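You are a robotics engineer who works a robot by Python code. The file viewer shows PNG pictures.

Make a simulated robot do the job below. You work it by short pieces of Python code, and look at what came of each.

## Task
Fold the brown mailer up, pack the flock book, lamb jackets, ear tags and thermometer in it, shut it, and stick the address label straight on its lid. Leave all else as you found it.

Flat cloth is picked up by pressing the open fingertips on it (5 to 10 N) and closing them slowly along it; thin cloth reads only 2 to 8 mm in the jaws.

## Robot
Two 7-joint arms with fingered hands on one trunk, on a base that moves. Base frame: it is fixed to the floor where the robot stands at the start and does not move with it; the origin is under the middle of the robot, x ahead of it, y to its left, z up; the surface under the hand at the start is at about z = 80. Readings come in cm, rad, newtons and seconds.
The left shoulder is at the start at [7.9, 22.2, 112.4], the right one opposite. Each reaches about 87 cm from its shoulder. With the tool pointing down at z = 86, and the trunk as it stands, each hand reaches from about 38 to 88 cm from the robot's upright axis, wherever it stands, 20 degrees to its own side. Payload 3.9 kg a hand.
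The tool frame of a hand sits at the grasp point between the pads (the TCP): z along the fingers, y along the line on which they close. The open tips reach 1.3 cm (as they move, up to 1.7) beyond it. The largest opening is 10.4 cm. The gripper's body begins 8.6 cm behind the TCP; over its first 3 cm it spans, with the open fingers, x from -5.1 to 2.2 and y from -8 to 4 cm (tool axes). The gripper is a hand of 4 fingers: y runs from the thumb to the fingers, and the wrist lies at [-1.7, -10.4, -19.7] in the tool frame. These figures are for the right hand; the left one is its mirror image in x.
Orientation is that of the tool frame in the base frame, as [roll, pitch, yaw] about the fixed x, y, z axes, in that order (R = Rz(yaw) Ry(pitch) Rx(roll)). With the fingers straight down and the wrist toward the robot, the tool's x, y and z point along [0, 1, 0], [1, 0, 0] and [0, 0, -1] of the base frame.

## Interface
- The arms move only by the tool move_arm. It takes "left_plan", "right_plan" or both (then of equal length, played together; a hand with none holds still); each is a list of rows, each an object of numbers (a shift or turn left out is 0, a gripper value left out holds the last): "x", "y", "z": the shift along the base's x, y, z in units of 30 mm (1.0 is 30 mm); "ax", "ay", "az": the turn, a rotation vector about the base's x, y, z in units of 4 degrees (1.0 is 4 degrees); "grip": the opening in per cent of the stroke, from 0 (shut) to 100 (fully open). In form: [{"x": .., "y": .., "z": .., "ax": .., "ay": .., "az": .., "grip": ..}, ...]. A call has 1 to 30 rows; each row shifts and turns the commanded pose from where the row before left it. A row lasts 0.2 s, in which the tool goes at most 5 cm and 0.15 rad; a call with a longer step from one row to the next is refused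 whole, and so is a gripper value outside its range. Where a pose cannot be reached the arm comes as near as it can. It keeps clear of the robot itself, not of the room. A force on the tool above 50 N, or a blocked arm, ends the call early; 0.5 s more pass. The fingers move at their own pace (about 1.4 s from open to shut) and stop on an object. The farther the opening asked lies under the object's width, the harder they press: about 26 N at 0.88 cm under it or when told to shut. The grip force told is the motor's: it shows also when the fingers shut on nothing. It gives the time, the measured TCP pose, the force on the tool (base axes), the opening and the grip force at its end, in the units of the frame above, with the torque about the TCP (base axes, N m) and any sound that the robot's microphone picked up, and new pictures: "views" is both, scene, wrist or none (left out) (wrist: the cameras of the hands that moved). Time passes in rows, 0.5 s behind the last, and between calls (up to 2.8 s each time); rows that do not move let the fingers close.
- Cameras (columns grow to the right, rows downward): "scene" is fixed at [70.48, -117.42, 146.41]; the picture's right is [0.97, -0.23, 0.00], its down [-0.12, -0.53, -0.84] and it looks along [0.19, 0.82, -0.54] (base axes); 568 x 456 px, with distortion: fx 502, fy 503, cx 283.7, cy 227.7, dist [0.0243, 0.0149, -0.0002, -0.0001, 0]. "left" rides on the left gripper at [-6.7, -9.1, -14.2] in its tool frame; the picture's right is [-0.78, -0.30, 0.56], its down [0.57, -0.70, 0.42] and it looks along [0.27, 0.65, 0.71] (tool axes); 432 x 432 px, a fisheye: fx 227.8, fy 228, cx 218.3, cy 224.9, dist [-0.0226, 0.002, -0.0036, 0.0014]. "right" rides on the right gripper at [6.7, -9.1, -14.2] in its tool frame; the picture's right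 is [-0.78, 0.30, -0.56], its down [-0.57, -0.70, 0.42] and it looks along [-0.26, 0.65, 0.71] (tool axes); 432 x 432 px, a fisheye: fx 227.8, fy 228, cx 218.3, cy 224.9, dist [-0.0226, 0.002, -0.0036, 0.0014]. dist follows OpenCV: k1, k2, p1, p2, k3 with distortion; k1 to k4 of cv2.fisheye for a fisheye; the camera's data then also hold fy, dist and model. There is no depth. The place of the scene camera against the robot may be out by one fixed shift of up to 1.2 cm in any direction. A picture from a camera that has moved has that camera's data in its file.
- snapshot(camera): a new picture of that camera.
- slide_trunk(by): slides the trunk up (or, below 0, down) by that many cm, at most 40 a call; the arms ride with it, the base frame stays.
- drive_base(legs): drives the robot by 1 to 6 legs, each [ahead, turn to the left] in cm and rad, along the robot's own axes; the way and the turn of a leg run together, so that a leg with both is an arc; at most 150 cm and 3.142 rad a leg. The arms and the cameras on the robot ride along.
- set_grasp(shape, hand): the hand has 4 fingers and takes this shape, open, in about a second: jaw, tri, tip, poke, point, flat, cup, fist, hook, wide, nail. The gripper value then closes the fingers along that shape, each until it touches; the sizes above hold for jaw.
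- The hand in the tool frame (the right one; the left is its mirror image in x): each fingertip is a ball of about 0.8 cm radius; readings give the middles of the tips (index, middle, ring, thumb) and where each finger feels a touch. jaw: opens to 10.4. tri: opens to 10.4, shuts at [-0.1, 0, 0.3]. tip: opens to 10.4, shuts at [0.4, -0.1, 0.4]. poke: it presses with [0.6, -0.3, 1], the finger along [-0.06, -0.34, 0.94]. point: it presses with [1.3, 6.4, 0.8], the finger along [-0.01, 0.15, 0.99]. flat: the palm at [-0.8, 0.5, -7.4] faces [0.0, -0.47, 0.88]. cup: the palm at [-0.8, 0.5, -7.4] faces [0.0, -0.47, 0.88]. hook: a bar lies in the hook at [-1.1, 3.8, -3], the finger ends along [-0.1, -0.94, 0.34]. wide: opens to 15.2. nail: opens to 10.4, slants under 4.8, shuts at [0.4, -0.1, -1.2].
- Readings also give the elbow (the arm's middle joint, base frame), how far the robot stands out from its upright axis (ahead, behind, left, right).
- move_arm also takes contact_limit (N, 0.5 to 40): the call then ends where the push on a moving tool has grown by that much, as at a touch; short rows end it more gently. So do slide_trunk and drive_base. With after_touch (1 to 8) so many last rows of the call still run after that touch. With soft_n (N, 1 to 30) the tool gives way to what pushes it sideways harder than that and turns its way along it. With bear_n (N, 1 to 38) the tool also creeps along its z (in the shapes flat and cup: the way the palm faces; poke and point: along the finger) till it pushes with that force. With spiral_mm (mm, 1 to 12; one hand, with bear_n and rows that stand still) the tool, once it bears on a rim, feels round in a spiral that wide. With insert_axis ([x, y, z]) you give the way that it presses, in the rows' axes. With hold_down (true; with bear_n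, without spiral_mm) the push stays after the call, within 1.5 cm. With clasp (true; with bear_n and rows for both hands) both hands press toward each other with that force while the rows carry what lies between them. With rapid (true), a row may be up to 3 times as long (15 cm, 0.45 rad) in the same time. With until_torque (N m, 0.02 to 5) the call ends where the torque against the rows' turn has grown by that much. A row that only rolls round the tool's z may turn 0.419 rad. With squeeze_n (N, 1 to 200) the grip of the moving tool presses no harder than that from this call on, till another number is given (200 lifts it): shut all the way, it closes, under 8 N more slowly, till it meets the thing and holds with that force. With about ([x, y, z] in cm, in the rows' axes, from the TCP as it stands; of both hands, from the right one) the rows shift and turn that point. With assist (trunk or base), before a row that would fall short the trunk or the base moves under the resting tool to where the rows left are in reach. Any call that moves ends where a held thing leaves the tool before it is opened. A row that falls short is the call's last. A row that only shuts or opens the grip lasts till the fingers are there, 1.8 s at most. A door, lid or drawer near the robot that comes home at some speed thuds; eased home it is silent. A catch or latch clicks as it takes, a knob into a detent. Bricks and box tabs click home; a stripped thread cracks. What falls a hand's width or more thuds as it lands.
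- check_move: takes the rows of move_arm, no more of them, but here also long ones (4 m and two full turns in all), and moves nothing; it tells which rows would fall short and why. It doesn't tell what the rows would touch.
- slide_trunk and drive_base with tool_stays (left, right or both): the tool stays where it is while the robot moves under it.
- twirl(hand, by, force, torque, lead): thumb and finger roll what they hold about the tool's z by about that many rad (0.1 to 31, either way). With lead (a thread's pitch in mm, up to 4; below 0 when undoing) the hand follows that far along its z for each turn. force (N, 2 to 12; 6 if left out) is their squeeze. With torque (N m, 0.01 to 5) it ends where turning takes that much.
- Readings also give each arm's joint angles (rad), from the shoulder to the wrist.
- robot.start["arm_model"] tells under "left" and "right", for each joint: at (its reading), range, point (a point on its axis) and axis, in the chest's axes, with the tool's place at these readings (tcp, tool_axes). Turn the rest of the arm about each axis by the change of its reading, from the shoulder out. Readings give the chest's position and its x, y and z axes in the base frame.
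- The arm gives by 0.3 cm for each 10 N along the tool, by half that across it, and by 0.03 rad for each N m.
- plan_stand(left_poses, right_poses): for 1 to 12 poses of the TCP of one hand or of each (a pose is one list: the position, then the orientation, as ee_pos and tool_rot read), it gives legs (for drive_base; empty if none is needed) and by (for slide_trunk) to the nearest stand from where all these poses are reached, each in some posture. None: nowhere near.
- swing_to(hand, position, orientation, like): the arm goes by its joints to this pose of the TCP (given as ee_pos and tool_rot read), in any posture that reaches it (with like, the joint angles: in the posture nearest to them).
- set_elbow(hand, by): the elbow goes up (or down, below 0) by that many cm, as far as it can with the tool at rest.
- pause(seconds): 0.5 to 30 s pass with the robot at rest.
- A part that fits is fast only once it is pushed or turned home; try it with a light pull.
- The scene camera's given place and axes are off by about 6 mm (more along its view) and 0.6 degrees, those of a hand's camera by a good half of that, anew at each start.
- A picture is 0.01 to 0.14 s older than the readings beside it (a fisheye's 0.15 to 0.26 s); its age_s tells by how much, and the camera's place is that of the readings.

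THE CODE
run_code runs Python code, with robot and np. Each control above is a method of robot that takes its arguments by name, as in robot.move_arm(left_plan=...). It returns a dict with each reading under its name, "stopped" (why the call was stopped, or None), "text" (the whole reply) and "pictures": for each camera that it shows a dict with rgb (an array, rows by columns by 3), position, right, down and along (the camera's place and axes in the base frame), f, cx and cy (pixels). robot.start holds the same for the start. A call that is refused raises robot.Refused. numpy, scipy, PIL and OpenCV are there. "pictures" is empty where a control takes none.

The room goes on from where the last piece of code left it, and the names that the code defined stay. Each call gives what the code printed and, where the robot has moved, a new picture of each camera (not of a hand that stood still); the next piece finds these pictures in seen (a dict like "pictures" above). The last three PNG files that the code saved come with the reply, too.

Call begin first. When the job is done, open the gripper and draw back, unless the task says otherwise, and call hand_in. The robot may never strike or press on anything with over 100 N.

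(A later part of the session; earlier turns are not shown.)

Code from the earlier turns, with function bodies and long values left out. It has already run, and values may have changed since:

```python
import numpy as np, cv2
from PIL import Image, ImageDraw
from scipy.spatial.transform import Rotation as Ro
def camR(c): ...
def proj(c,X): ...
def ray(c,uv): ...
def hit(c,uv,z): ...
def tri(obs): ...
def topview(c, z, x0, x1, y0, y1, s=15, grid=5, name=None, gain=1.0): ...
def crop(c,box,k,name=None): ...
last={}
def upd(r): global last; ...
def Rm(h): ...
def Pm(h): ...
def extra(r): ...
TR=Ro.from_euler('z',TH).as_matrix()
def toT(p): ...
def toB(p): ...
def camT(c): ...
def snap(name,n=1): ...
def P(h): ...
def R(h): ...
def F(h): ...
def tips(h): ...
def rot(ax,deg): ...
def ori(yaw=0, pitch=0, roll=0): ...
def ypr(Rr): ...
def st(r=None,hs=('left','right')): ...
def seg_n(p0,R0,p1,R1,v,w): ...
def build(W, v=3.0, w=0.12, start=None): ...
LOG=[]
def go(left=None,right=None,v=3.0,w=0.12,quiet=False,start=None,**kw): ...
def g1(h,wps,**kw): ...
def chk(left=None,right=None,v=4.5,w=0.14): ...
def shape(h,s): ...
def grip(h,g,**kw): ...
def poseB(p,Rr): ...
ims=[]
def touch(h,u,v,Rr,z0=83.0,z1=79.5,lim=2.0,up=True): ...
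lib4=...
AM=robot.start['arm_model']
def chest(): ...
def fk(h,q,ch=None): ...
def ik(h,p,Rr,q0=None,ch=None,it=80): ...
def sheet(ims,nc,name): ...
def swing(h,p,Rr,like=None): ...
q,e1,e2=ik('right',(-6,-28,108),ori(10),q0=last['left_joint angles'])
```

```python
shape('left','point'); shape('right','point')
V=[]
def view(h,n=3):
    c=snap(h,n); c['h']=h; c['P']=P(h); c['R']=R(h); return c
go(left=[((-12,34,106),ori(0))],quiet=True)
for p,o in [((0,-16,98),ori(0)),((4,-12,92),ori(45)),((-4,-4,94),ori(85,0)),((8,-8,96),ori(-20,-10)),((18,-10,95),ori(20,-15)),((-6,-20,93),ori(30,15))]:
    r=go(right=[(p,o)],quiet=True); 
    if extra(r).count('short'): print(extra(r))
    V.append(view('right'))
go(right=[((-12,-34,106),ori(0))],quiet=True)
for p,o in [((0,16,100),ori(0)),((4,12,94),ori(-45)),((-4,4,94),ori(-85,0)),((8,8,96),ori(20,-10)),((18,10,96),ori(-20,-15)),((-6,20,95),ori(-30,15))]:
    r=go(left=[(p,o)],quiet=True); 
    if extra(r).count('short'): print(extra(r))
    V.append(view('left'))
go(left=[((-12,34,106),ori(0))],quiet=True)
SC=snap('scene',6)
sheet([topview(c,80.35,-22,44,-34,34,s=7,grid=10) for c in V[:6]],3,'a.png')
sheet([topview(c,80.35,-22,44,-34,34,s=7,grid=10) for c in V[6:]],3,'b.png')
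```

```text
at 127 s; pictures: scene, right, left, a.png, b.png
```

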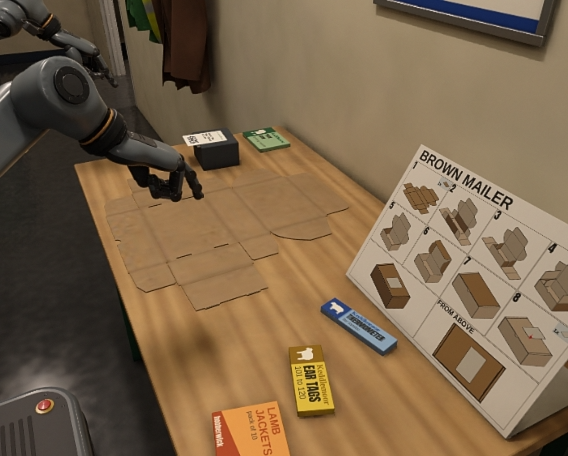

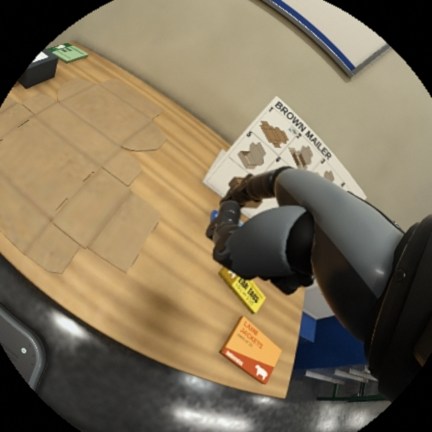

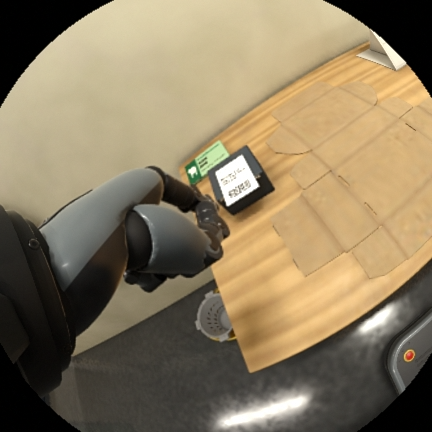

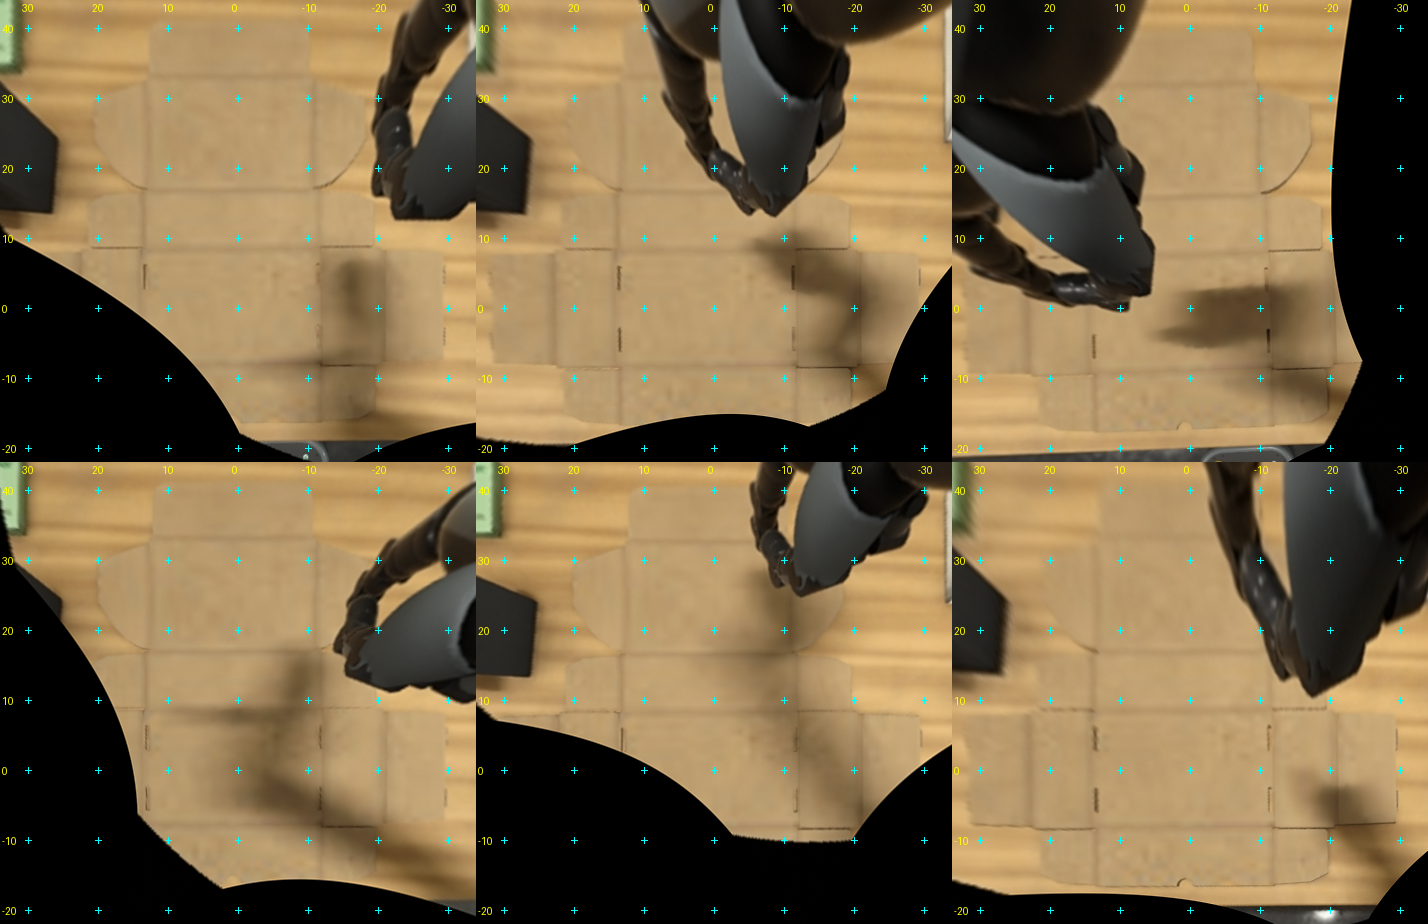

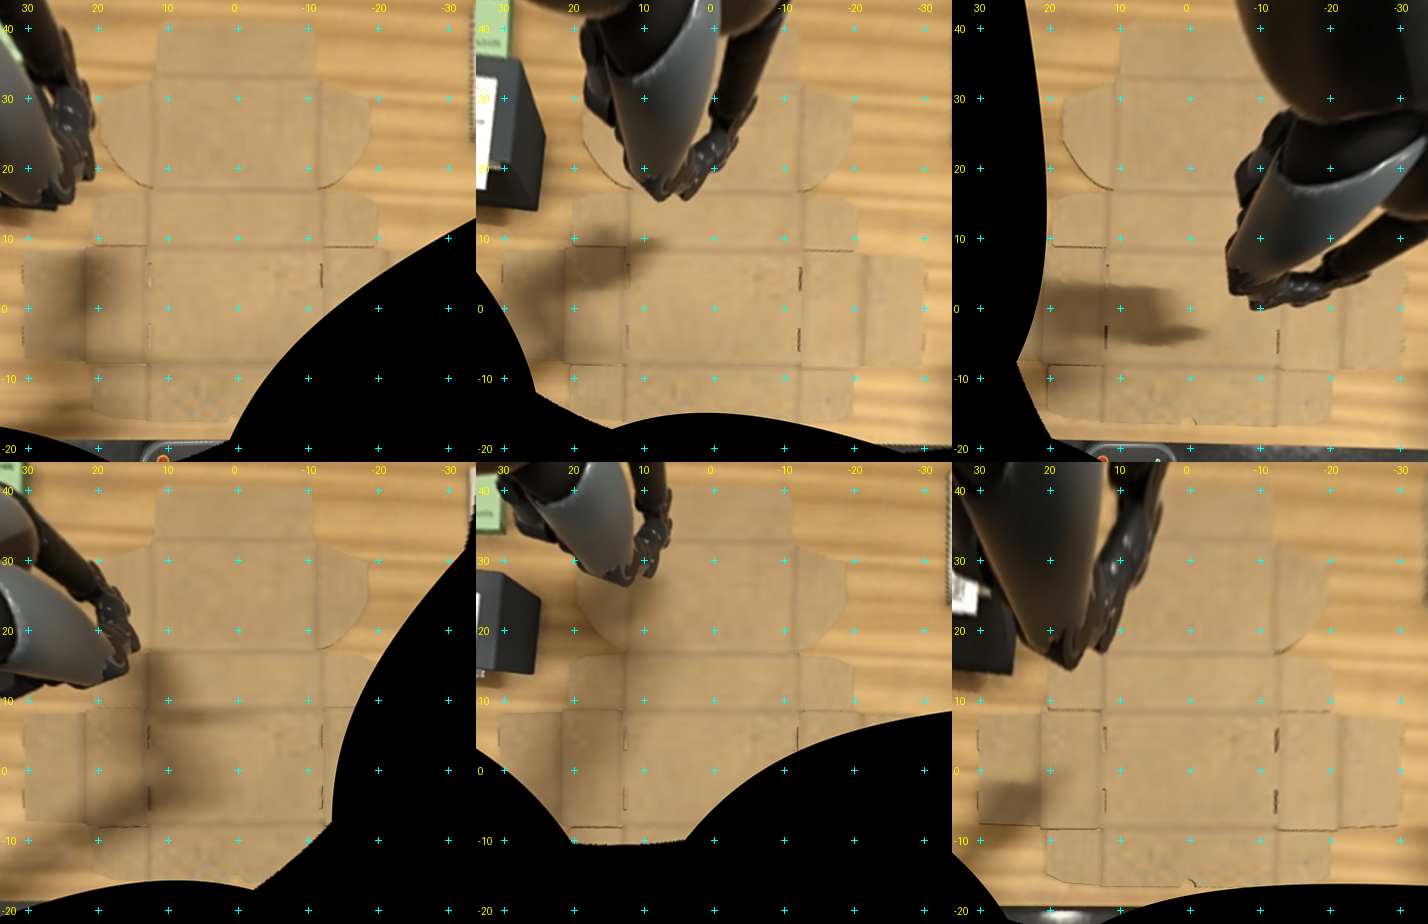

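```python
from scipy.optimize import least_squares
SC['h']='scene'
ALL=V+[SC]
def corr(c,x):
    c=dict(c); M=camR(c)  # rows: right, down, along
    c['position']=np.asarray(c['position'])+x[:3]@M
    M2=Ro.from_rotvec(x[3:6]/57.3).as_matrix()@M
    c['right'],c['down'],c['along']=M2
    return c
X={'left':np.zeros(6),'right':np.zeros(6),'scene':np.zeros(6)}
feat=[(a,b) for a in(-8,8.6,17,33) for b in(-12.2,12.9)]+[(a,b) for a in(-4,4.7) for b in(-12,12.7)]+[(a,b) for a in(-8,8.6) for b in(-20.5,21.3)]+[(a,b) for a in(-7.3,8) for b in(-29.5,30.3)]+[(-15.8,0.4),(-15.8,-12.2),(-15.8,12.9),(-15,-19),(-15,20),(15.5,-19),(15.5,20),(40.5,-10),(40.5,11),(30,-18.5),(30,19.3)]
s=10
def rect(c):
    im=np.array(topview(c,80.3,-25,48,-38,38,s=s,grid=0)).astype(np.float32)
    g=im.mean(2); valid=(im[...,0]-im[...,2]>25)&(g>50)
    L=np.log(g+5); hp=cv2.GaussianBlur(L,(0,0),1.5)-cv2.GaussianBlur(L,(0,0),7)
    ch=(im[...,0]-im[...,2])/(g+5); hc=cv2.GaussianBlur(ch,(0,0),2)-cv2.GaussianBlur(ch,(0,0),12)
    bad=cv2.blur((~valid).astype(np.float32),(9,9))>0.6
    return np.dstack([np.clip(hp,-.06,.06),np.clip(hc,-.06,.06)*0.8]).astype(np.float32),bad
for itn,sr in enumerate([16,8,6]):
    C=[corr(c,X[c['h']]) for c in ALL]; RR=[rect(c) for c in C]
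    M=[]
    for a,b in feat:
        py,px=int((48-a)*s),int((38-b)*s); hw=24
        ok=[i for i in range(len(C)) if not RR[i][1][py-hw-8:py+hw+8,px-hw-8:px+hw+8].any()]
        for i in ok:
            for j in ok:
                if j<=i: continue
                res=cv2.matchTemplate(RR[j][0][py-hw-sr:py+hw+sr,px-hw-sr:px+hw+sr],RR[i][0][py-hw:py+hw,px-hw:px+hw],cv2.TM_CCOEFF_NORMED)
                _,mx,_,(lx,ly)=cv2.minMaxLoc(res)
                if mx<0.6 or min(lx,ly)==0 or max(lx,ly)==2*sr: continue
                fx=0.5*(res[ly,lx-1]-res[ly,lx+1])/(res[ly,lx-1]-2*mx+res[ly,lx+1]); fy=0.5*(res[ly-1,lx]-res[ly+1,lx])/(res[ly-1,lx]-2*mx+res[ly+1,lx])
                Xa=np.array([a,b,80.3]); Xb=Xa-np.array([ly+fy-sr,lx+fx-sr,0])/s
                M.append((i,j,proj(C[i],Xa),proj(C[j],Xb)))
    I=np.array([m[0] for m in M]);J=np.array([m[1] for m in M]);UA=np.array([m[2] for m in M]);UB=np.array([m[3] for m in M])
    def resid(x):
        XX={'left':x[:6],'right':x[6:12],'scene':x[12:18]}
        A=np.zeros((len(M),3));B=A.copy()
        for k,c in enumerate(ALL):
            cc=corr(c,XX[c['h']])
            if (I==k).any(): A[I==k]=hit(cc,UA[I==k],80.3)
            if (J==k).any(): B[J==k]=hit(cc,UB[J==k],80.3)
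        return np.r_[(A-B)[:,:2].ravel(),x*np.r_[[0.6]*3,[0.6]*3,[0.6]*3,[0.6]*3,[0.2]*3,[0.3]*3]]
    x0=np.r_[X['left'],X['right'],X['scene']]
    sol=least_squares(resid,x0,loss='soft_l1',f_scale=0.15)
    X={'left':sol.x[:6],'right':sol.x[6:12],'scene':sol.x[12:]}
    print(len(M),np.median(np.abs(resid(x0)[:-18])),np.median(np.abs(sol.fun[:-18])),np.bincount(np.r_[I,J]),X)
C=[corr(c,X[c['h']]) for c in ALL]
ims=np.array([np.array(topview(c,80.3,-22,44,-34,34,s=20,grid=0)).astype(np.float32) for c in C[:12]])
val=(ims[...,0]-ims[...,2]>30)&(ims.mean(-1)>90)
av=(ims*val[...,None]).sum(0)/(val.sum(0)[...,None]+1e-6)
av=np.clip((av-av.mean((0,1)))*2.5+140,0,255).astype(np.uint8)
im=Image.fromarray(av);dr=ImageDraw.Draw(im)
for u in range(-20,44,5):
    dr.text((2,(44-u)*20-5),str(u),fill=(255,255,0))
    for v in range(-30,35,5):
        dr.ellipse([(34-v)*20-1,(44-u)*20-1,(34-v)*20+1,(44-u)*20+1],fill=(255,0,0))
for v in range(-30,35,5): dr.text(((34-v)*20-5,2),str(v),fill=(255,255,0))
im.save('a.png')
```

```text
608 0.3748359243268986 0.15367296912994188 [119 123  65  85  85 128 113 116  58  84  85 130  25] {'left': array([ 0.24,  0.41, -0.32,  0.3 ,  0.31,  0.48]), 'right': array([-0.26,  0.36, -0.17,  0.33, -0.35, -0.12]), 'scene': array([-3.14, -0.47,  2.84,  0.09, -1.06,  0.94])}
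644 0.15798090850781232 0.1565662462060864 [124 125  76  86  88 134 118 126  69  86  91 139  26] {'left': array([ 0.31,  0.41, -0.3 ,  0.36,  0.37,  0.57]), 'right': array([-0.33,  0.3 , -0.17,  0.42, -0.46, -0.08]), 'scene': array([-2.96, -0.11,  2.87, -0.1 , -0.95,  0.75])}
600 0.14400939000828128 0.14245142131174138 [123 122  57  86  83 130 110 116  60  75  86 128  24] {'left': array([ 0.3 ,  0.41, -0.29,  0.36,  0.37,  0.57]), 'right': array([-0.32,  0.3 , -0.14,  0.39, -0.43, -0.07]), 'scene': array([-3.02, -0.29,  2.93, -0.02, -0.99,  0.75])}
at 127 s; pictures: a.png
```

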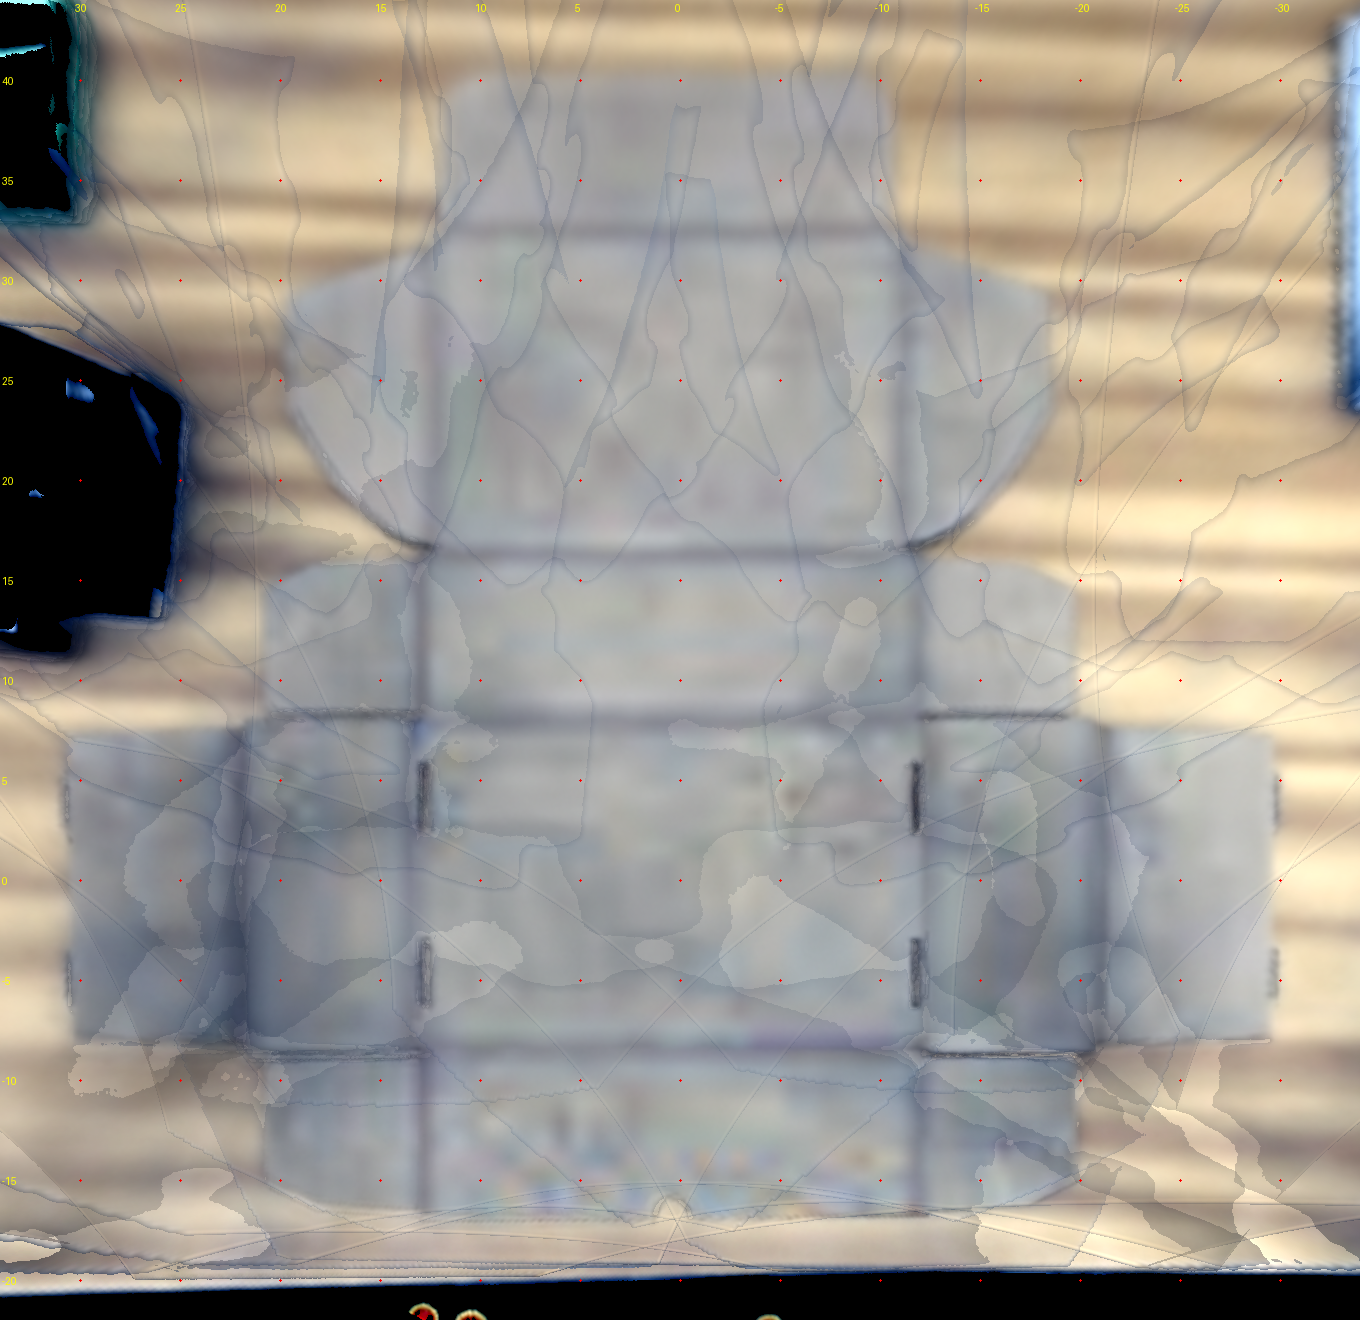

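```python
pts=np.array([[-8.0,-29.55],[7.6,-29.55],[-4.6,-11.8],[4.15,-11.8],[-4.6,12.8],[4.15,12.8],[-8.2,30.5],[7.3,30.5],[16.6,-11.3],[-16.7,-11.9]])
px=np.array([[531,977],[890,861],[470,706],[656,654],[324,453],[490,414],[187,322],[448,267],[901,580],[196,792]])
px=np.array([90,115])+(px+.5)/5-.5
P3=np.c_[pts,np.full(len(pts),80.3)]
f=lambda x: np.r_[(proj(corr(SC,x),P3)-px).ravel(),x*np.r_[[0.5]*3,[0.8]*3]]
sol=least_squares(f,np.zeros(6)); print(sol.x,sol.fun[:-6]); X['scene']=sol.x
print(X)
lib5=r'''
def cam(name,n=2):
    c=corr(snap(name,n),X[name]); c['h']=name; return c
def panels(A=None,pose=(-0.1,0.45,0)):
    # A: fold angles in degrees
    A=A or {}; g=lambda k:A.get(k,0.)
    def H(ax,pt,deg):
        Q=rot(ax,deg); M=np.eye(4); M[:3,:3]=Q; p=np.array([pt[0],pt[1],0.]); M[:3,3]=p-Q@p; return M
    B=np.eye(4); B[:3,:3]=rot('z',pose[2]); B[:3,3]=[pose[0],pose[1],80.2]
    out={}; Ms={}
    def add(k,M,poly): out[k]=(np.c_[np.array(poly,float),np.zeros(len(poly)),np.ones(len(poly))]@M.T)[:,:3]; Ms[k]=M
    add('floor',B,[(-8.3,-12.9),(8.3,-12.9),(8.3,12.9),(-8.3,12.9)])
    Mf=B@H('y',(-8.3,0),g('front')); add('front',Mf,[(-8.3,-12.35),(-16.7,-12.35),(-16.7,12.35),(-8.3,12.35)])
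    Mb=B@H('y',(8.3,0),-g('back')); add('back',Mb,[(8.3,-12.35),(16.5,-12.35),(16.5,12.35),(8.3,12.35)])
    Ml=Mb@H('y',(16.5,0),-g('lid')); add('lid',Ml,[(16.5,-11.65),(32.6,-11.65),(32.6,11.65),(16.5,11.65)])
    add('tuck',Ml@H('y',(32.6,0),-g('tuck')),[(32.6,-11.35),(39,-11.2),(40.5,-9.8),(40.5,9.8),(39,11.2),(32.6,11.35)])
    for n,s in(('L',1),('R',-1)):
        m=lambda L:[(a,s*b) for a,b in L]
        add('ef'+n,Mf@H('x',(0,s*12.35),s*g('ef'+n)),m([(-8.6,12.35),(-8.6,20.35),(-14.9,20.35),(-16.3,17.3),(-16.5,12.35)]))
        add('eb'+n,Mb@H('x',(0,s*12.35),s*g('eb'+n)),m([(8.6,12.35),(8.6,20.35),(14.7,20.35),(16.0,17.3),(16.2,12.35)]))
        add('d'+n,Ml@H('x',(0,s*11.65),s*g('d'+n)),m([(16.8,11.65),(17.8,14.3),(20.3,17.2),(24.2,19.25),(29.4,19.25),(32,11.65)]))
        Msd=B@H('x',(0,s*12.9),s*g('s'+n)); add('s'+n,Msd,m([(-8.3,12.9),(-8.3,21.2),(8.3,21.2),(8.3,12.9)]))
        Mt=Msd@H('x',(0,s*21.2),s*g('r'+n)/2)@H('x',(0,s*21.9),s*g('r'+n)/2)
        add('r'+n,Mt,m([(-7.9,21.9),(-7.9,30.05),(7.7,30.05),(7.7,21.9)]))
    panels.M=Ms
    return out
def over(c,pan=None,box=None,k=2.5,pts=None,gam=1.0,only=None):
    h,w=c['rgb'].shape[:2]; box=box or (0,0,w,h)
    im=crop(c,box,k)
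    if gam!=1: im=Image.fromarray((255*(np.array(im)/255.)**gam).astype(np.uint8))
    dr=ImageDraw.Draw(im); tf=lambda X_:(proj(c,X_)-np.array(box[:2])+.5)*k-.5
    for n,p in (pan or {}).items():
        if only and n not in only: continue
        for a,b in zip(p,np.roll(p,-1,0)):
            q=tf(np.linspace(a,b,14))
            for x,y in q:
                if abs(x)<5000 and abs(y)<5000: dr.ellipse([x-1,y-1,x+1,y+1],fill=(0,255,255))
    if pts is not None:
        for x,y in tf(np.array(pts,float)):
            if abs(x)<5000 and abs(y)<5000: dr.ellipse([x-3,y-3,x+3,y+3],outline=(255,0,0))
    return im
'''
open('lib5.py','w').write(lib5); exec(lib5)
over(cam('scene'),panels(),(60,60,400,340),4,pts=np.r_[tips('right'),tips('left')]).save('a.png')
```

```text
[ 0.87  0.28 -1.59  0.66 -0.03 -0.31] [-0.9   0.41  0.52 -0.47  0.44  0.45  0.36  0.32  0.62 -0.01  0.2  -0.01 -1.19  0.24  0.25 -0.17 -0.31  0.1   0.07 -0.81]
{'left': array([ 0.3 ,  0.41, -0.29,  0.36,  0.37,  0.57]), 'right': array([-0.32,  0.3 , -0.14,  0.39, -0.43, -0.07]), 'scene': array([ 0.87,  0.28, -1.59,  0.66, -0.03, -0.31])}
at 127 s; pictures: a.png
```

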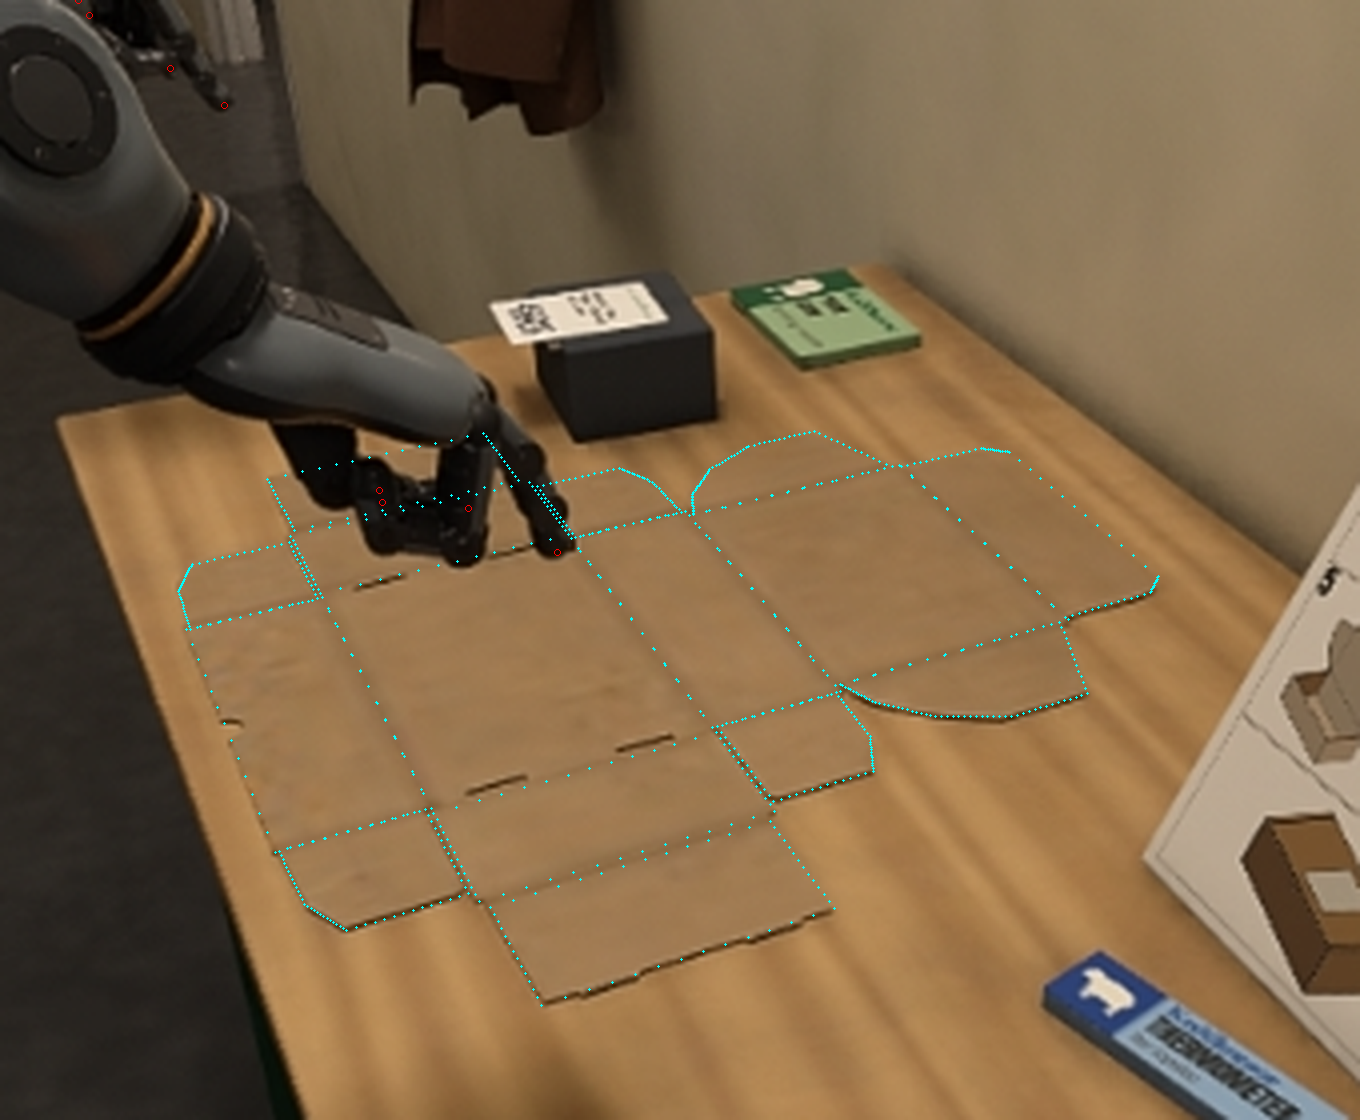

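```python
shape('left','jaw'); shape('right','nail')
def tcp_for(tip_world,Rr,tip_tool): return np.array(tip_world,float)-Rr@np.array(tip_tool,float)
RL=ori(-70); RRt=ori(85,10)
thumb=np.array([0.05,-3.3,-1.3])
go(left=[((-13,7,90),RL,35)],right=[(tcp_for((-11.8,-21.8,88),RRt,thumb),RRt,45)])
go(left=[((-13,7,82.5),RL)],right=[(tcp_for((-11.8,-21.8,82.5),RRt,thumb),RRt)],quiet=True)
r=upd(robot.move_arm(left_plan=[{}]*8,bear_n=12,hold_down=True)); st(r); print(tips('left'))
p=P('right')
r=go(right=[(p-[0,0,2.5],RRt)],v=0.1,contact_limit=2); print(tips('right'),last['right_fingertips'])
```

```text
t 132.4 stopped: None | left joints allow a turn about the tool's z of: [3.316, -2.443] | right joints allow a turn about the tool's z of: [2.269, -2.793]
  left [-12.99   7.06  89.8 ] ypr [-69.5  -0.    0.1] F [ 0.7 -0.3 -0.4] open 3.55 gf 0.1 jaw
  right [-11.07 -18.38  87.18] ypr [85.1  9.9 -0.1] F [-0.7  0.1 -0.2] open 4.66 gf 0.1 nail
t 135.9 stopped: None | left_mean force: [-0.85, 0.28, 8.61] | left_still pressing with: 12 | left_touch: [[-1.42, 2.7, 1.37], -, -, [-0.41, -3.22, 1.36]] | right_mean force: [-0.16, 0.13, 0.05] | left joints allow a turn about the tool's z of: [3.316, -1.745]
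  left [-13.34   7.03  81.62] ypr [-69.9  -0.   -0.1] F [-1.3  1.1 12.8] open 3.63 gf 0.2 jaw
  right [-11.7  -18.38  82.01] ypr [85.1  9.9 -0.2] F [ 1.2 -0.2 -0.7] open 4.66 gf 0.1 nail
[[-13.27   4.25  81.21]
 [-11.47   4.92  81.19]
 [ -9.41   5.58  81.56]
 [-14.34   9.76  81.32]]
t 140.3 stopped: stopped in row 19 (right hand): the force on the tool changed by as much as was asked; the commanded pose now lies on the row's line, as far along as the tool got | left_still pressing with: 12 | left_touch: [[-1.36, 2.74, 1.33], -, -, [-0.28, -3.11, 1.37]] | right_touch: [-, -, -, [0.35, -3.45, -0.49]] | right joints allow a turn about the tool's z of: [2.443, -2.793] | stopped in row 19 (right hand): the force on the tool changed by as much as was asked; the commanded pose now lies on the row's line, as far along as the tool got
  right [-11.74 -18.41  80.09] ypr [85.  10.   0.2] F [ 0.8 -0.1  2.4] open 4.68 gf 0.0 nail
[[-12.45 -15.62  81.87]
 [-10.74 -19.58  84.52]
 [ -8.9  -20.29  85.24]
 [-12.08 -21.81  80.86]] [[0.96, 2.98, -1.28], [-1.08, -0.29, -4.55], [-2.97, -0.71, -5.37], [0.05, -3.23, -1.35]]
at 140 s; pictures: scene, right, left
```

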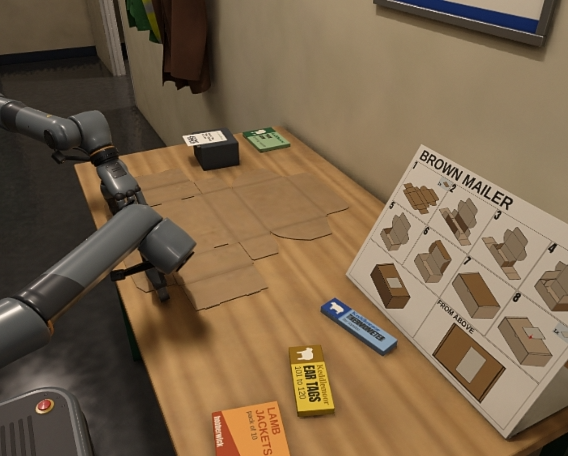

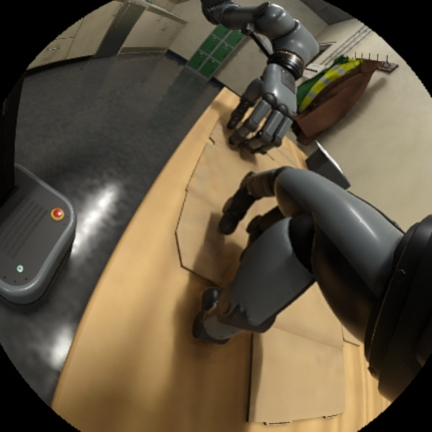

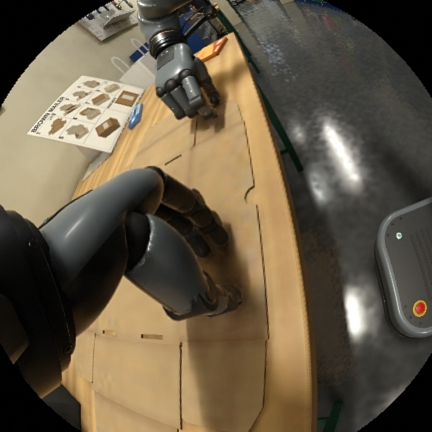

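```python
def step(h,d,n=1,still=2,**kw):
    d=TR@np.array(d,float)/3/n
    r=upd(robot.move_arm(**{h+'_plan':[dict(x=float(d[0]),y=float(d[1]),z=float(d[2]))]*n+[{}]*still},**kw))
    return r
def MF(h): return np.array(last.get(h+'_mean force',last[h+'_contact_force']))@TR
def rep(h,r,i=3):
    print(P(h),'tip',tips(h)[i],'MF',MF(h),'touch',r.get(h+'_touch'),r['stopped'] or '', r.get('sound',''))
for k in range(6):
    r=step('right',(0,0.25,0),1,3); rep('right',r)
print(r['text'])
```

```text
[-11.81 -18.07  80.14] tip [-12.08 -21.55  80.77] MF [ 0.04 -0.76  2.26] touch [None, None, None, [0.33, -3.61, -0.46]]  
[-11.76 -17.83  80.09] tip [-12.18 -21.15  80.69] MF [-0.24 -0.45  1.9 ] touch [None, None, None, [0.42, -3.54, -0.55]]  
[-11.75 -17.66  80.14] tip [-12.12 -21.13  80.82] MF [-1.04 -1.42  5.58] touch [None, None, None, [0.39, -3.57, -0.49]]  
[-11.75 -17.35  80.02] tip [-12.05 -20.74  80.78] MF [ 0.09 -0.86  3.42] touch [None, None, None, [0.3, -3.54, -0.44]]  
[-11.72 -17.21  80.12] tip [-12.06 -20.54  80.88] MF [ 0.71 -1.1   3.56] touch [None, None, None, [0.29, -3.49, -0.52]]  
[-11.69 -17.17  80.12] tip [-12.12 -20.58  80.87] MF [-0.42 -4.34  4.23] touch [None, None, None, [0.03, -3.07, -0.42]]  
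time: 147.6
left_ee_pos: [57.0, -10.91, 81.57]
left_tool_rot: [-3.139, 0.0, 0.585]
left_contact_force: [0.2, 0.0, 10.1]
left_mean force: [0.4, -0.63, 11.03]
left_still pressing with: 12
left_wrist_torque: [0.24, 0.19, -0.01]
left_opening: 3.71
left_gripper_force: 0.1
left_shape: jaw
left_fingertips: [[-0.87, 2.59, 0.41], [1.03, 2.62, 0.43], [3.19, 2.71, 0.06], [0.01, -2.67, 0.27]]
left_touch: [-, [1.07, 2.42, 1.36], -, [-0.34, -3.1, 1.21]]
left_joint angles: [0.579, 1.044, -0.871, 2.267, 1.138, -0.99, -0.066]
left_elbow: [25.38, 21.01, 100.43]
right_ee_pos: [64.14, -33.92, 80.12]
right_tool_rot: [2.969, -0.004, -2.995]
right_contact_force: [0.5, -4.3, 3.5]
right_mean force: [0.6, -4.32, 4.23]
right_wrist_torque: [-0.18, 0.02, -0.01]
right_opening: 4.7
right_gripper_force: 0.1
right_shape: nail
right_fingertips: [[0.96, 2.98, -1.28], [-1.08, -0.29, -4.55], [-2.97, -0.71, -5.37], [0.13, -3.26, -1.33]]
right_touch: [-, -, -, [0.03, -3.07, -0.42]]
right_joint angles: [0.22, 1.129, -0.387, 2.072, 1.747, -1.087, -0.913]
right_elbow: [41.6, -70.16, 99.8]
right joints allow a turn about the tool's z of: [2.443, -2.793]
trunk travel left (down, up): [-57.6, 36.4]
robot x, y, heading: [15.16, -27.88, 0.256]
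stands out: [51.2, 24.4, 51.7, 55.6]
chest position: [15.06, -28.1, 112.39]
chest axes: [[0.9669, 0.2551, 0.0012], [-0.2551, 0.9669, 0.0008], [-0.001, -0.0011, 1.0]]
at 148 s; pictures: scene, right
```

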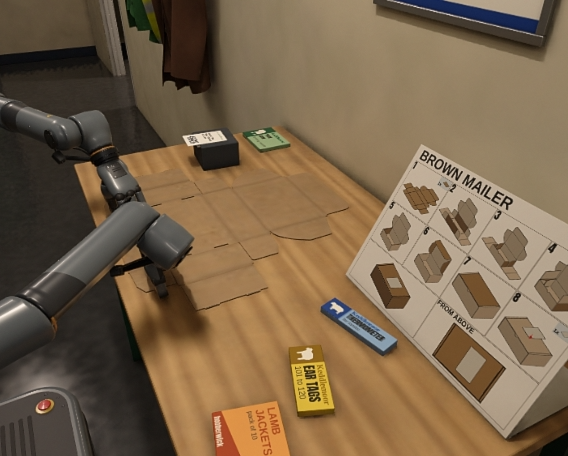

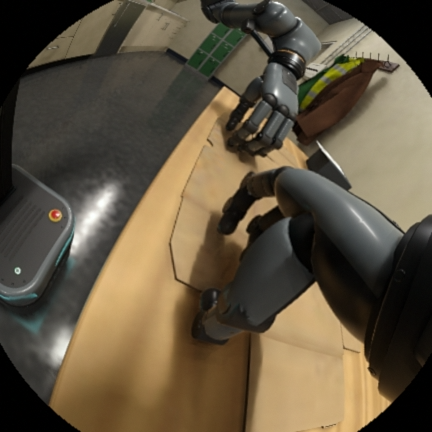

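```python
for k in range(4):
    r=step('right',(0,0.05+0.05*k,0.4),2,3); rep('right',r)
c=cam('right'); a=over(c,panels(),(130,150,300,400),4)
c=cam('left'); b=over(c,panels(),(130,40,300,200),5)
sheet([a,b],2,'a.png')
```

```text
[-11.77 -17.04  80.4 ] tip [-12.04 -20.43  81.08] MF [-0.27 -4.68 -0.12] touch [None, None, None, [-0.49, -2.55, -0.47]]  
[-11.89 -17.    80.73] tip [-12.16 -20.39  81.42] MF [ 1.03 -5.92  0.14] touch [None, None, None, [-0.48, -2.6, -0.45]]  
[-11.76 -16.98  81.12] tip [-12.13 -20.39  81.86] MF [ 0.77 -7.75  0.65] touch [None, None, None, [-0.57, -2.63, -0.51]]  
[-11.72 -16.62  81.54] tip [-12.09 -20.02  82.28] MF [ 0.46 -8.36  0.9 ] touch [None, None, None, [-0.4, -2.55, -0.42]]
at 153 s; pictures: scene, right, left, a.png
```

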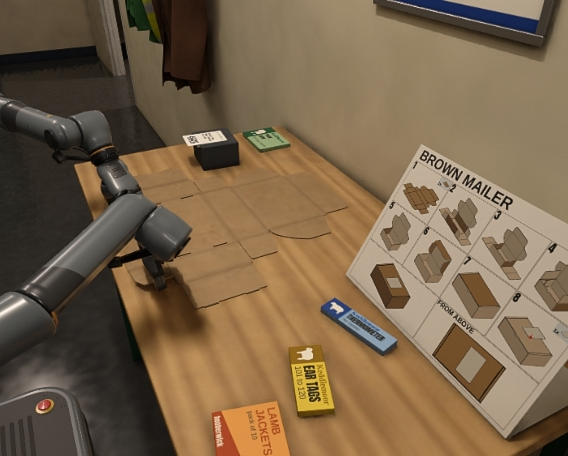

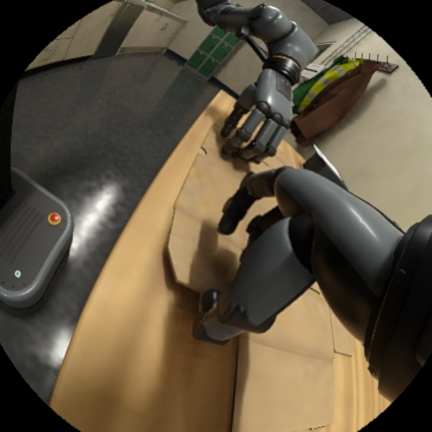

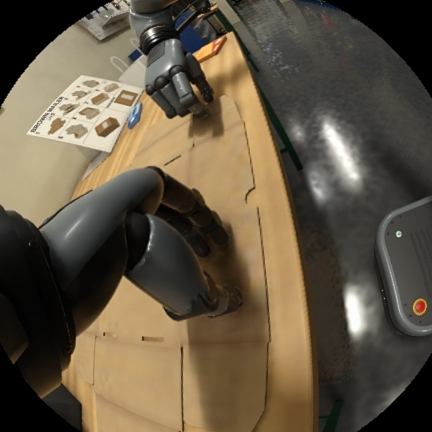

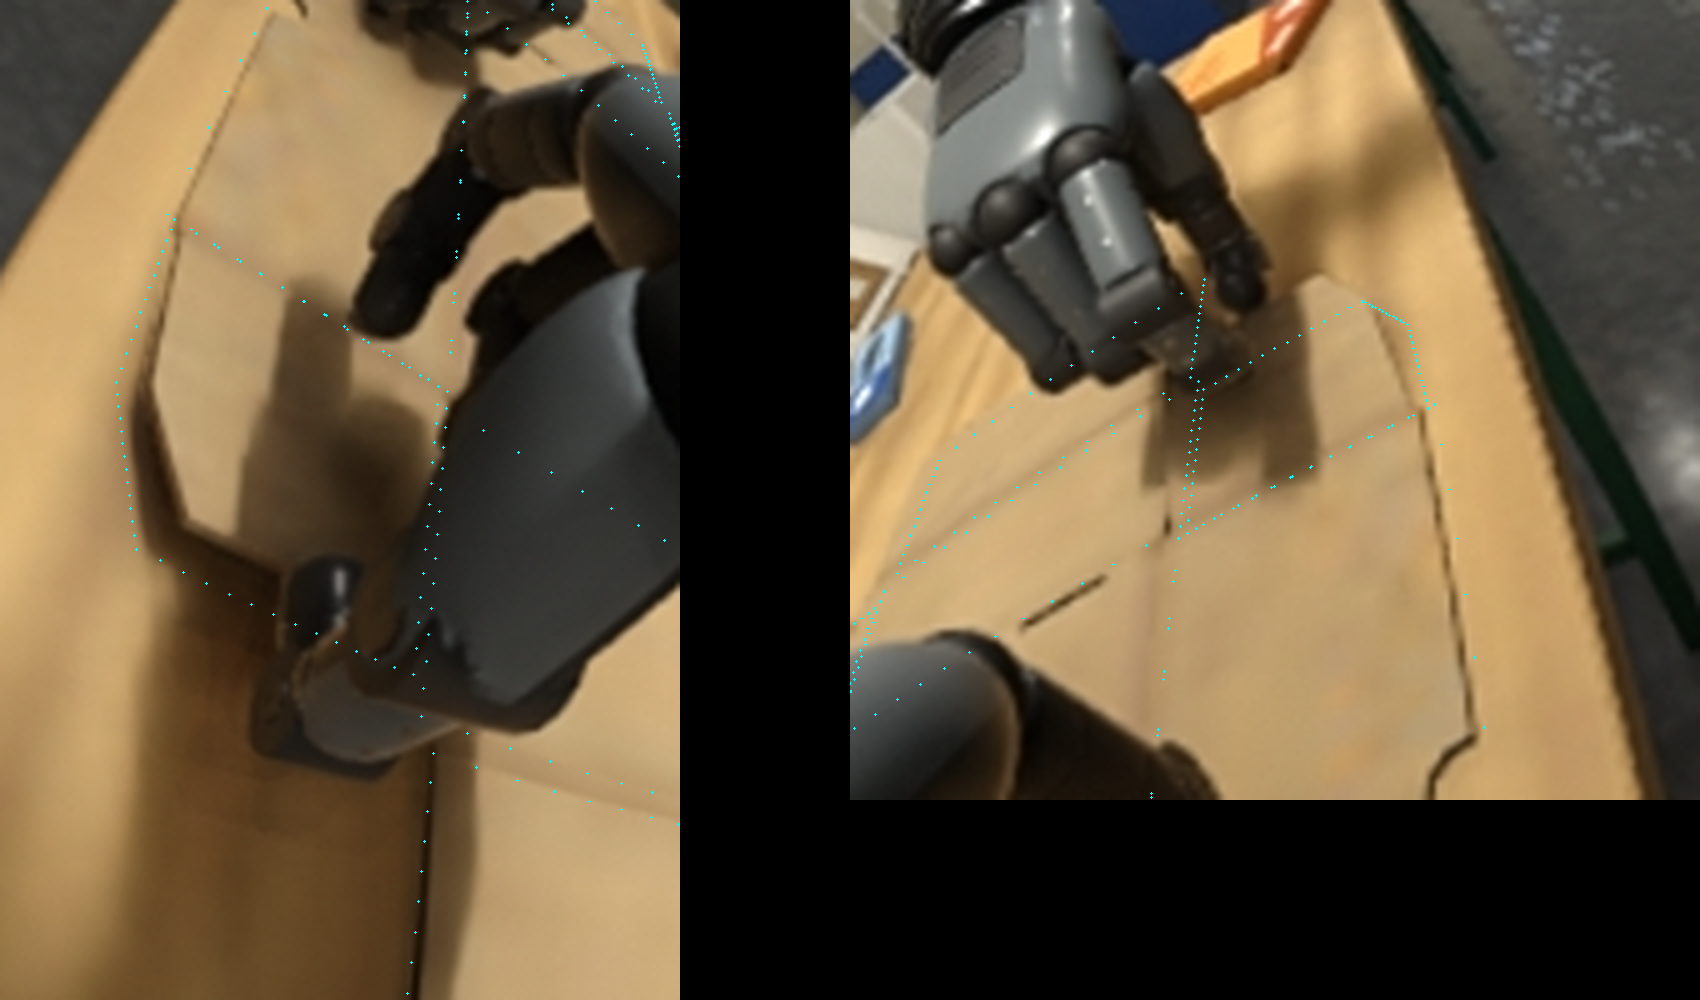

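```python
def arc(h,hp,out,a1,da=5,fr=3.0,k=0.03,i=3,dr=0.0,turn=0.0,verbose=True):
    # hp: hinge point, out: horizontal unit vector from hinge to the flat flap's edge; tip i goes to angle a1
    out=np.array(out,float); up=np.array([0,0,1.]); hp=np.array(hp,float)
    t=tips(h)[i]-hp; a=np.degrees(np.arctan2(t@up,t@out)); rad=np.hypot(t@up,t@out); ax=np.cross(out,up)
    e=lambda a: out*np.cos(np.radians(a))+up*np.sin(np.radians(a))
    while abs(a1-a)>0.1:
        d=np.clip(a1-a,-da,da)
        c=0 if fr is None else np.clip(k*(MF(h)@e(a)-fr),-0.08,0.15)
        r2=rad+c+dr
        mv=r2*e(a+d)-rad*e(a); a+=d; rad=r2
        n=max(1,int(np.ceil(abs(d)/4)))
        dd=TR@mv/3/n; rv=TR@ax*turn*d/4/n
        ab=TR@(tips(h)[i]-P(h))
        kw=dict(about=[float(x) for x in ab]) if turn else {}
        r=upd(robot.move_arm(**{h+'_plan':[dict(x=float(dd[0]),y=float(dd[1]),z=float(dd[2]),ax=float(rv[0]),ay=float(rv[1]),az=float(rv[2]))]*n+[{}]*3},**kw))
        if verbose: print('a %.0f r %.2f'%(a,rad),'tip',tips(h)[i],'Frad %.1f Ftan %.1f'%(MF(h)@e(a),MF(h)@e(a+90)),r.get(h+'_touch'),r['stopped'] or '')
        if r['stopped']: break
arc('right',(-12,-11.7,80.3),(0,-1,0),55,k=0.04)
```

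```text
a 18 r 8.70 tip [-12.02 -19.69  83.05] Frad 2.8 Ftan -0.8 [None, None, None, [-0.48, -2.57, -0.49]] 
a 23 r 8.70 tip [-11.99 -19.34  83.67] Frad 0.1 Ftan -0.3 None 
a 28 r 8.62 tip [-11.93 -18.98  84.49] Frad 0.0 Ftan -0.2 None 
a 33 r 8.54 tip [-12.24 -18.45  85.1 ] Frad 0.1 Ftan 0.2 None 
a 38 r 8.46 tip [-12.04 -17.91  85.84] Frad -0.1 Ftan 0.0 None 
a 43 r 8.38 tip [-12.   -17.41  86.23] Frad -0.0 Ftan 0.1 None 
a 48 r 8.30 tip [-12.15 -16.88  86.48] Frad 0.1 Ftan 0.4 None 
a 53 r 8.22 tip [-12.11 -16.28  87.05] Frad 0.0 Ftan 0.1 None 
a 55 r 8.14 tip [-12.1  -16.05  87.18] Frad 0.0 Ftan -0.2 None
at 165 s; pictures: scene, right, left
```

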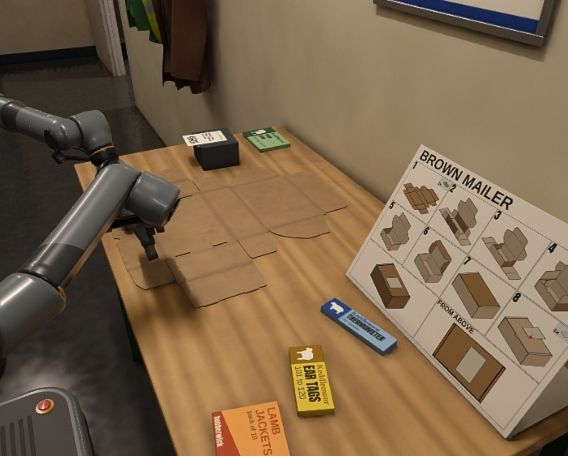

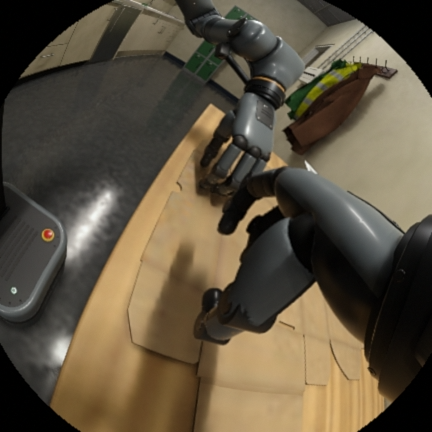

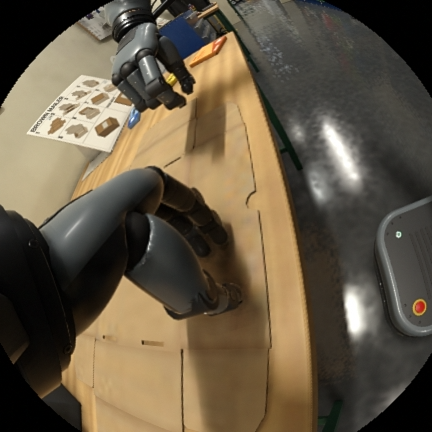

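```python
for g in (46,48,50,53,56,60,70,45):
    r=grip('right',g); print(g,r['right_opening'],r['right_fingertips'])
def fitpose(c,pts_local,px,z=80.3):
    W=hit(c,px,z)[:,:2]; L=np.array(pts_local,float)
    a=L-L.mean(0); b=W-W.mean(0); th=np.arctan2((a[:,0]*b[:,1]-a[:,1]*b[:,0]).sum(),(a*b).sum())
    Q=rot('z',np.degrees(th))[:2,:2]; t=W.mean(0)-Q@L.mean(0)
    return (t[0],t[1],np.degrees(th)),(L@Q.T+t-W)
topview(cam('scene',4),80.3,-22,44,-34,34,s=16,name='a.png')
```

```text
46 4.74 [[0.94, 3.14, -1.17], [-1.08, -0.29, -4.55], [-2.97, -0.71, -5.37], [0.0, -3.17, -1.34]]
48 4.91 [[1.03, 3.17, -1.1], [-1.08, -0.29, -4.55], [-2.97, -0.71, -5.37], [0.07, -3.41, -1.24]]
50 5.2 [[0.99, 3.25, -0.86], [-1.08, -0.29, -4.55], [-2.97, -0.71, -5.37], [0.16, -3.55, -1.06]]
53 5.49 [[1.03, 3.37, -0.71], [-1.08, -0.29, -4.55], [-2.97, -0.71, -5.37], [0.17, -3.57, -0.75]]
56 5.8 [[1.04, 3.58, -0.5], [-1.08, -0.29, -4.55], [-2.97, -0.71, -5.37], [-0.04, -3.85, -0.55]]
60 6.22 [[0.96, 3.82, -0.29], [-1.08, -0.29, -4.55], [-2.97, -0.71, -5.37], [0.05, -4.12, -0.28]]
70 7.42 [[1.15, 4.29, 0.45], [-1.08, -0.29, -4.55], [-2.97, -0.71, -5.37], [0.09, -4.47, 0.27]]
45 4.72 [[1.02, 2.96, -1.17], [-1.08, -0.29, -4.55], [-2.97, -0.71, -5.37], [0.01, -3.24, -1.22]]
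at 171 s; pictures: scene, a.png
```

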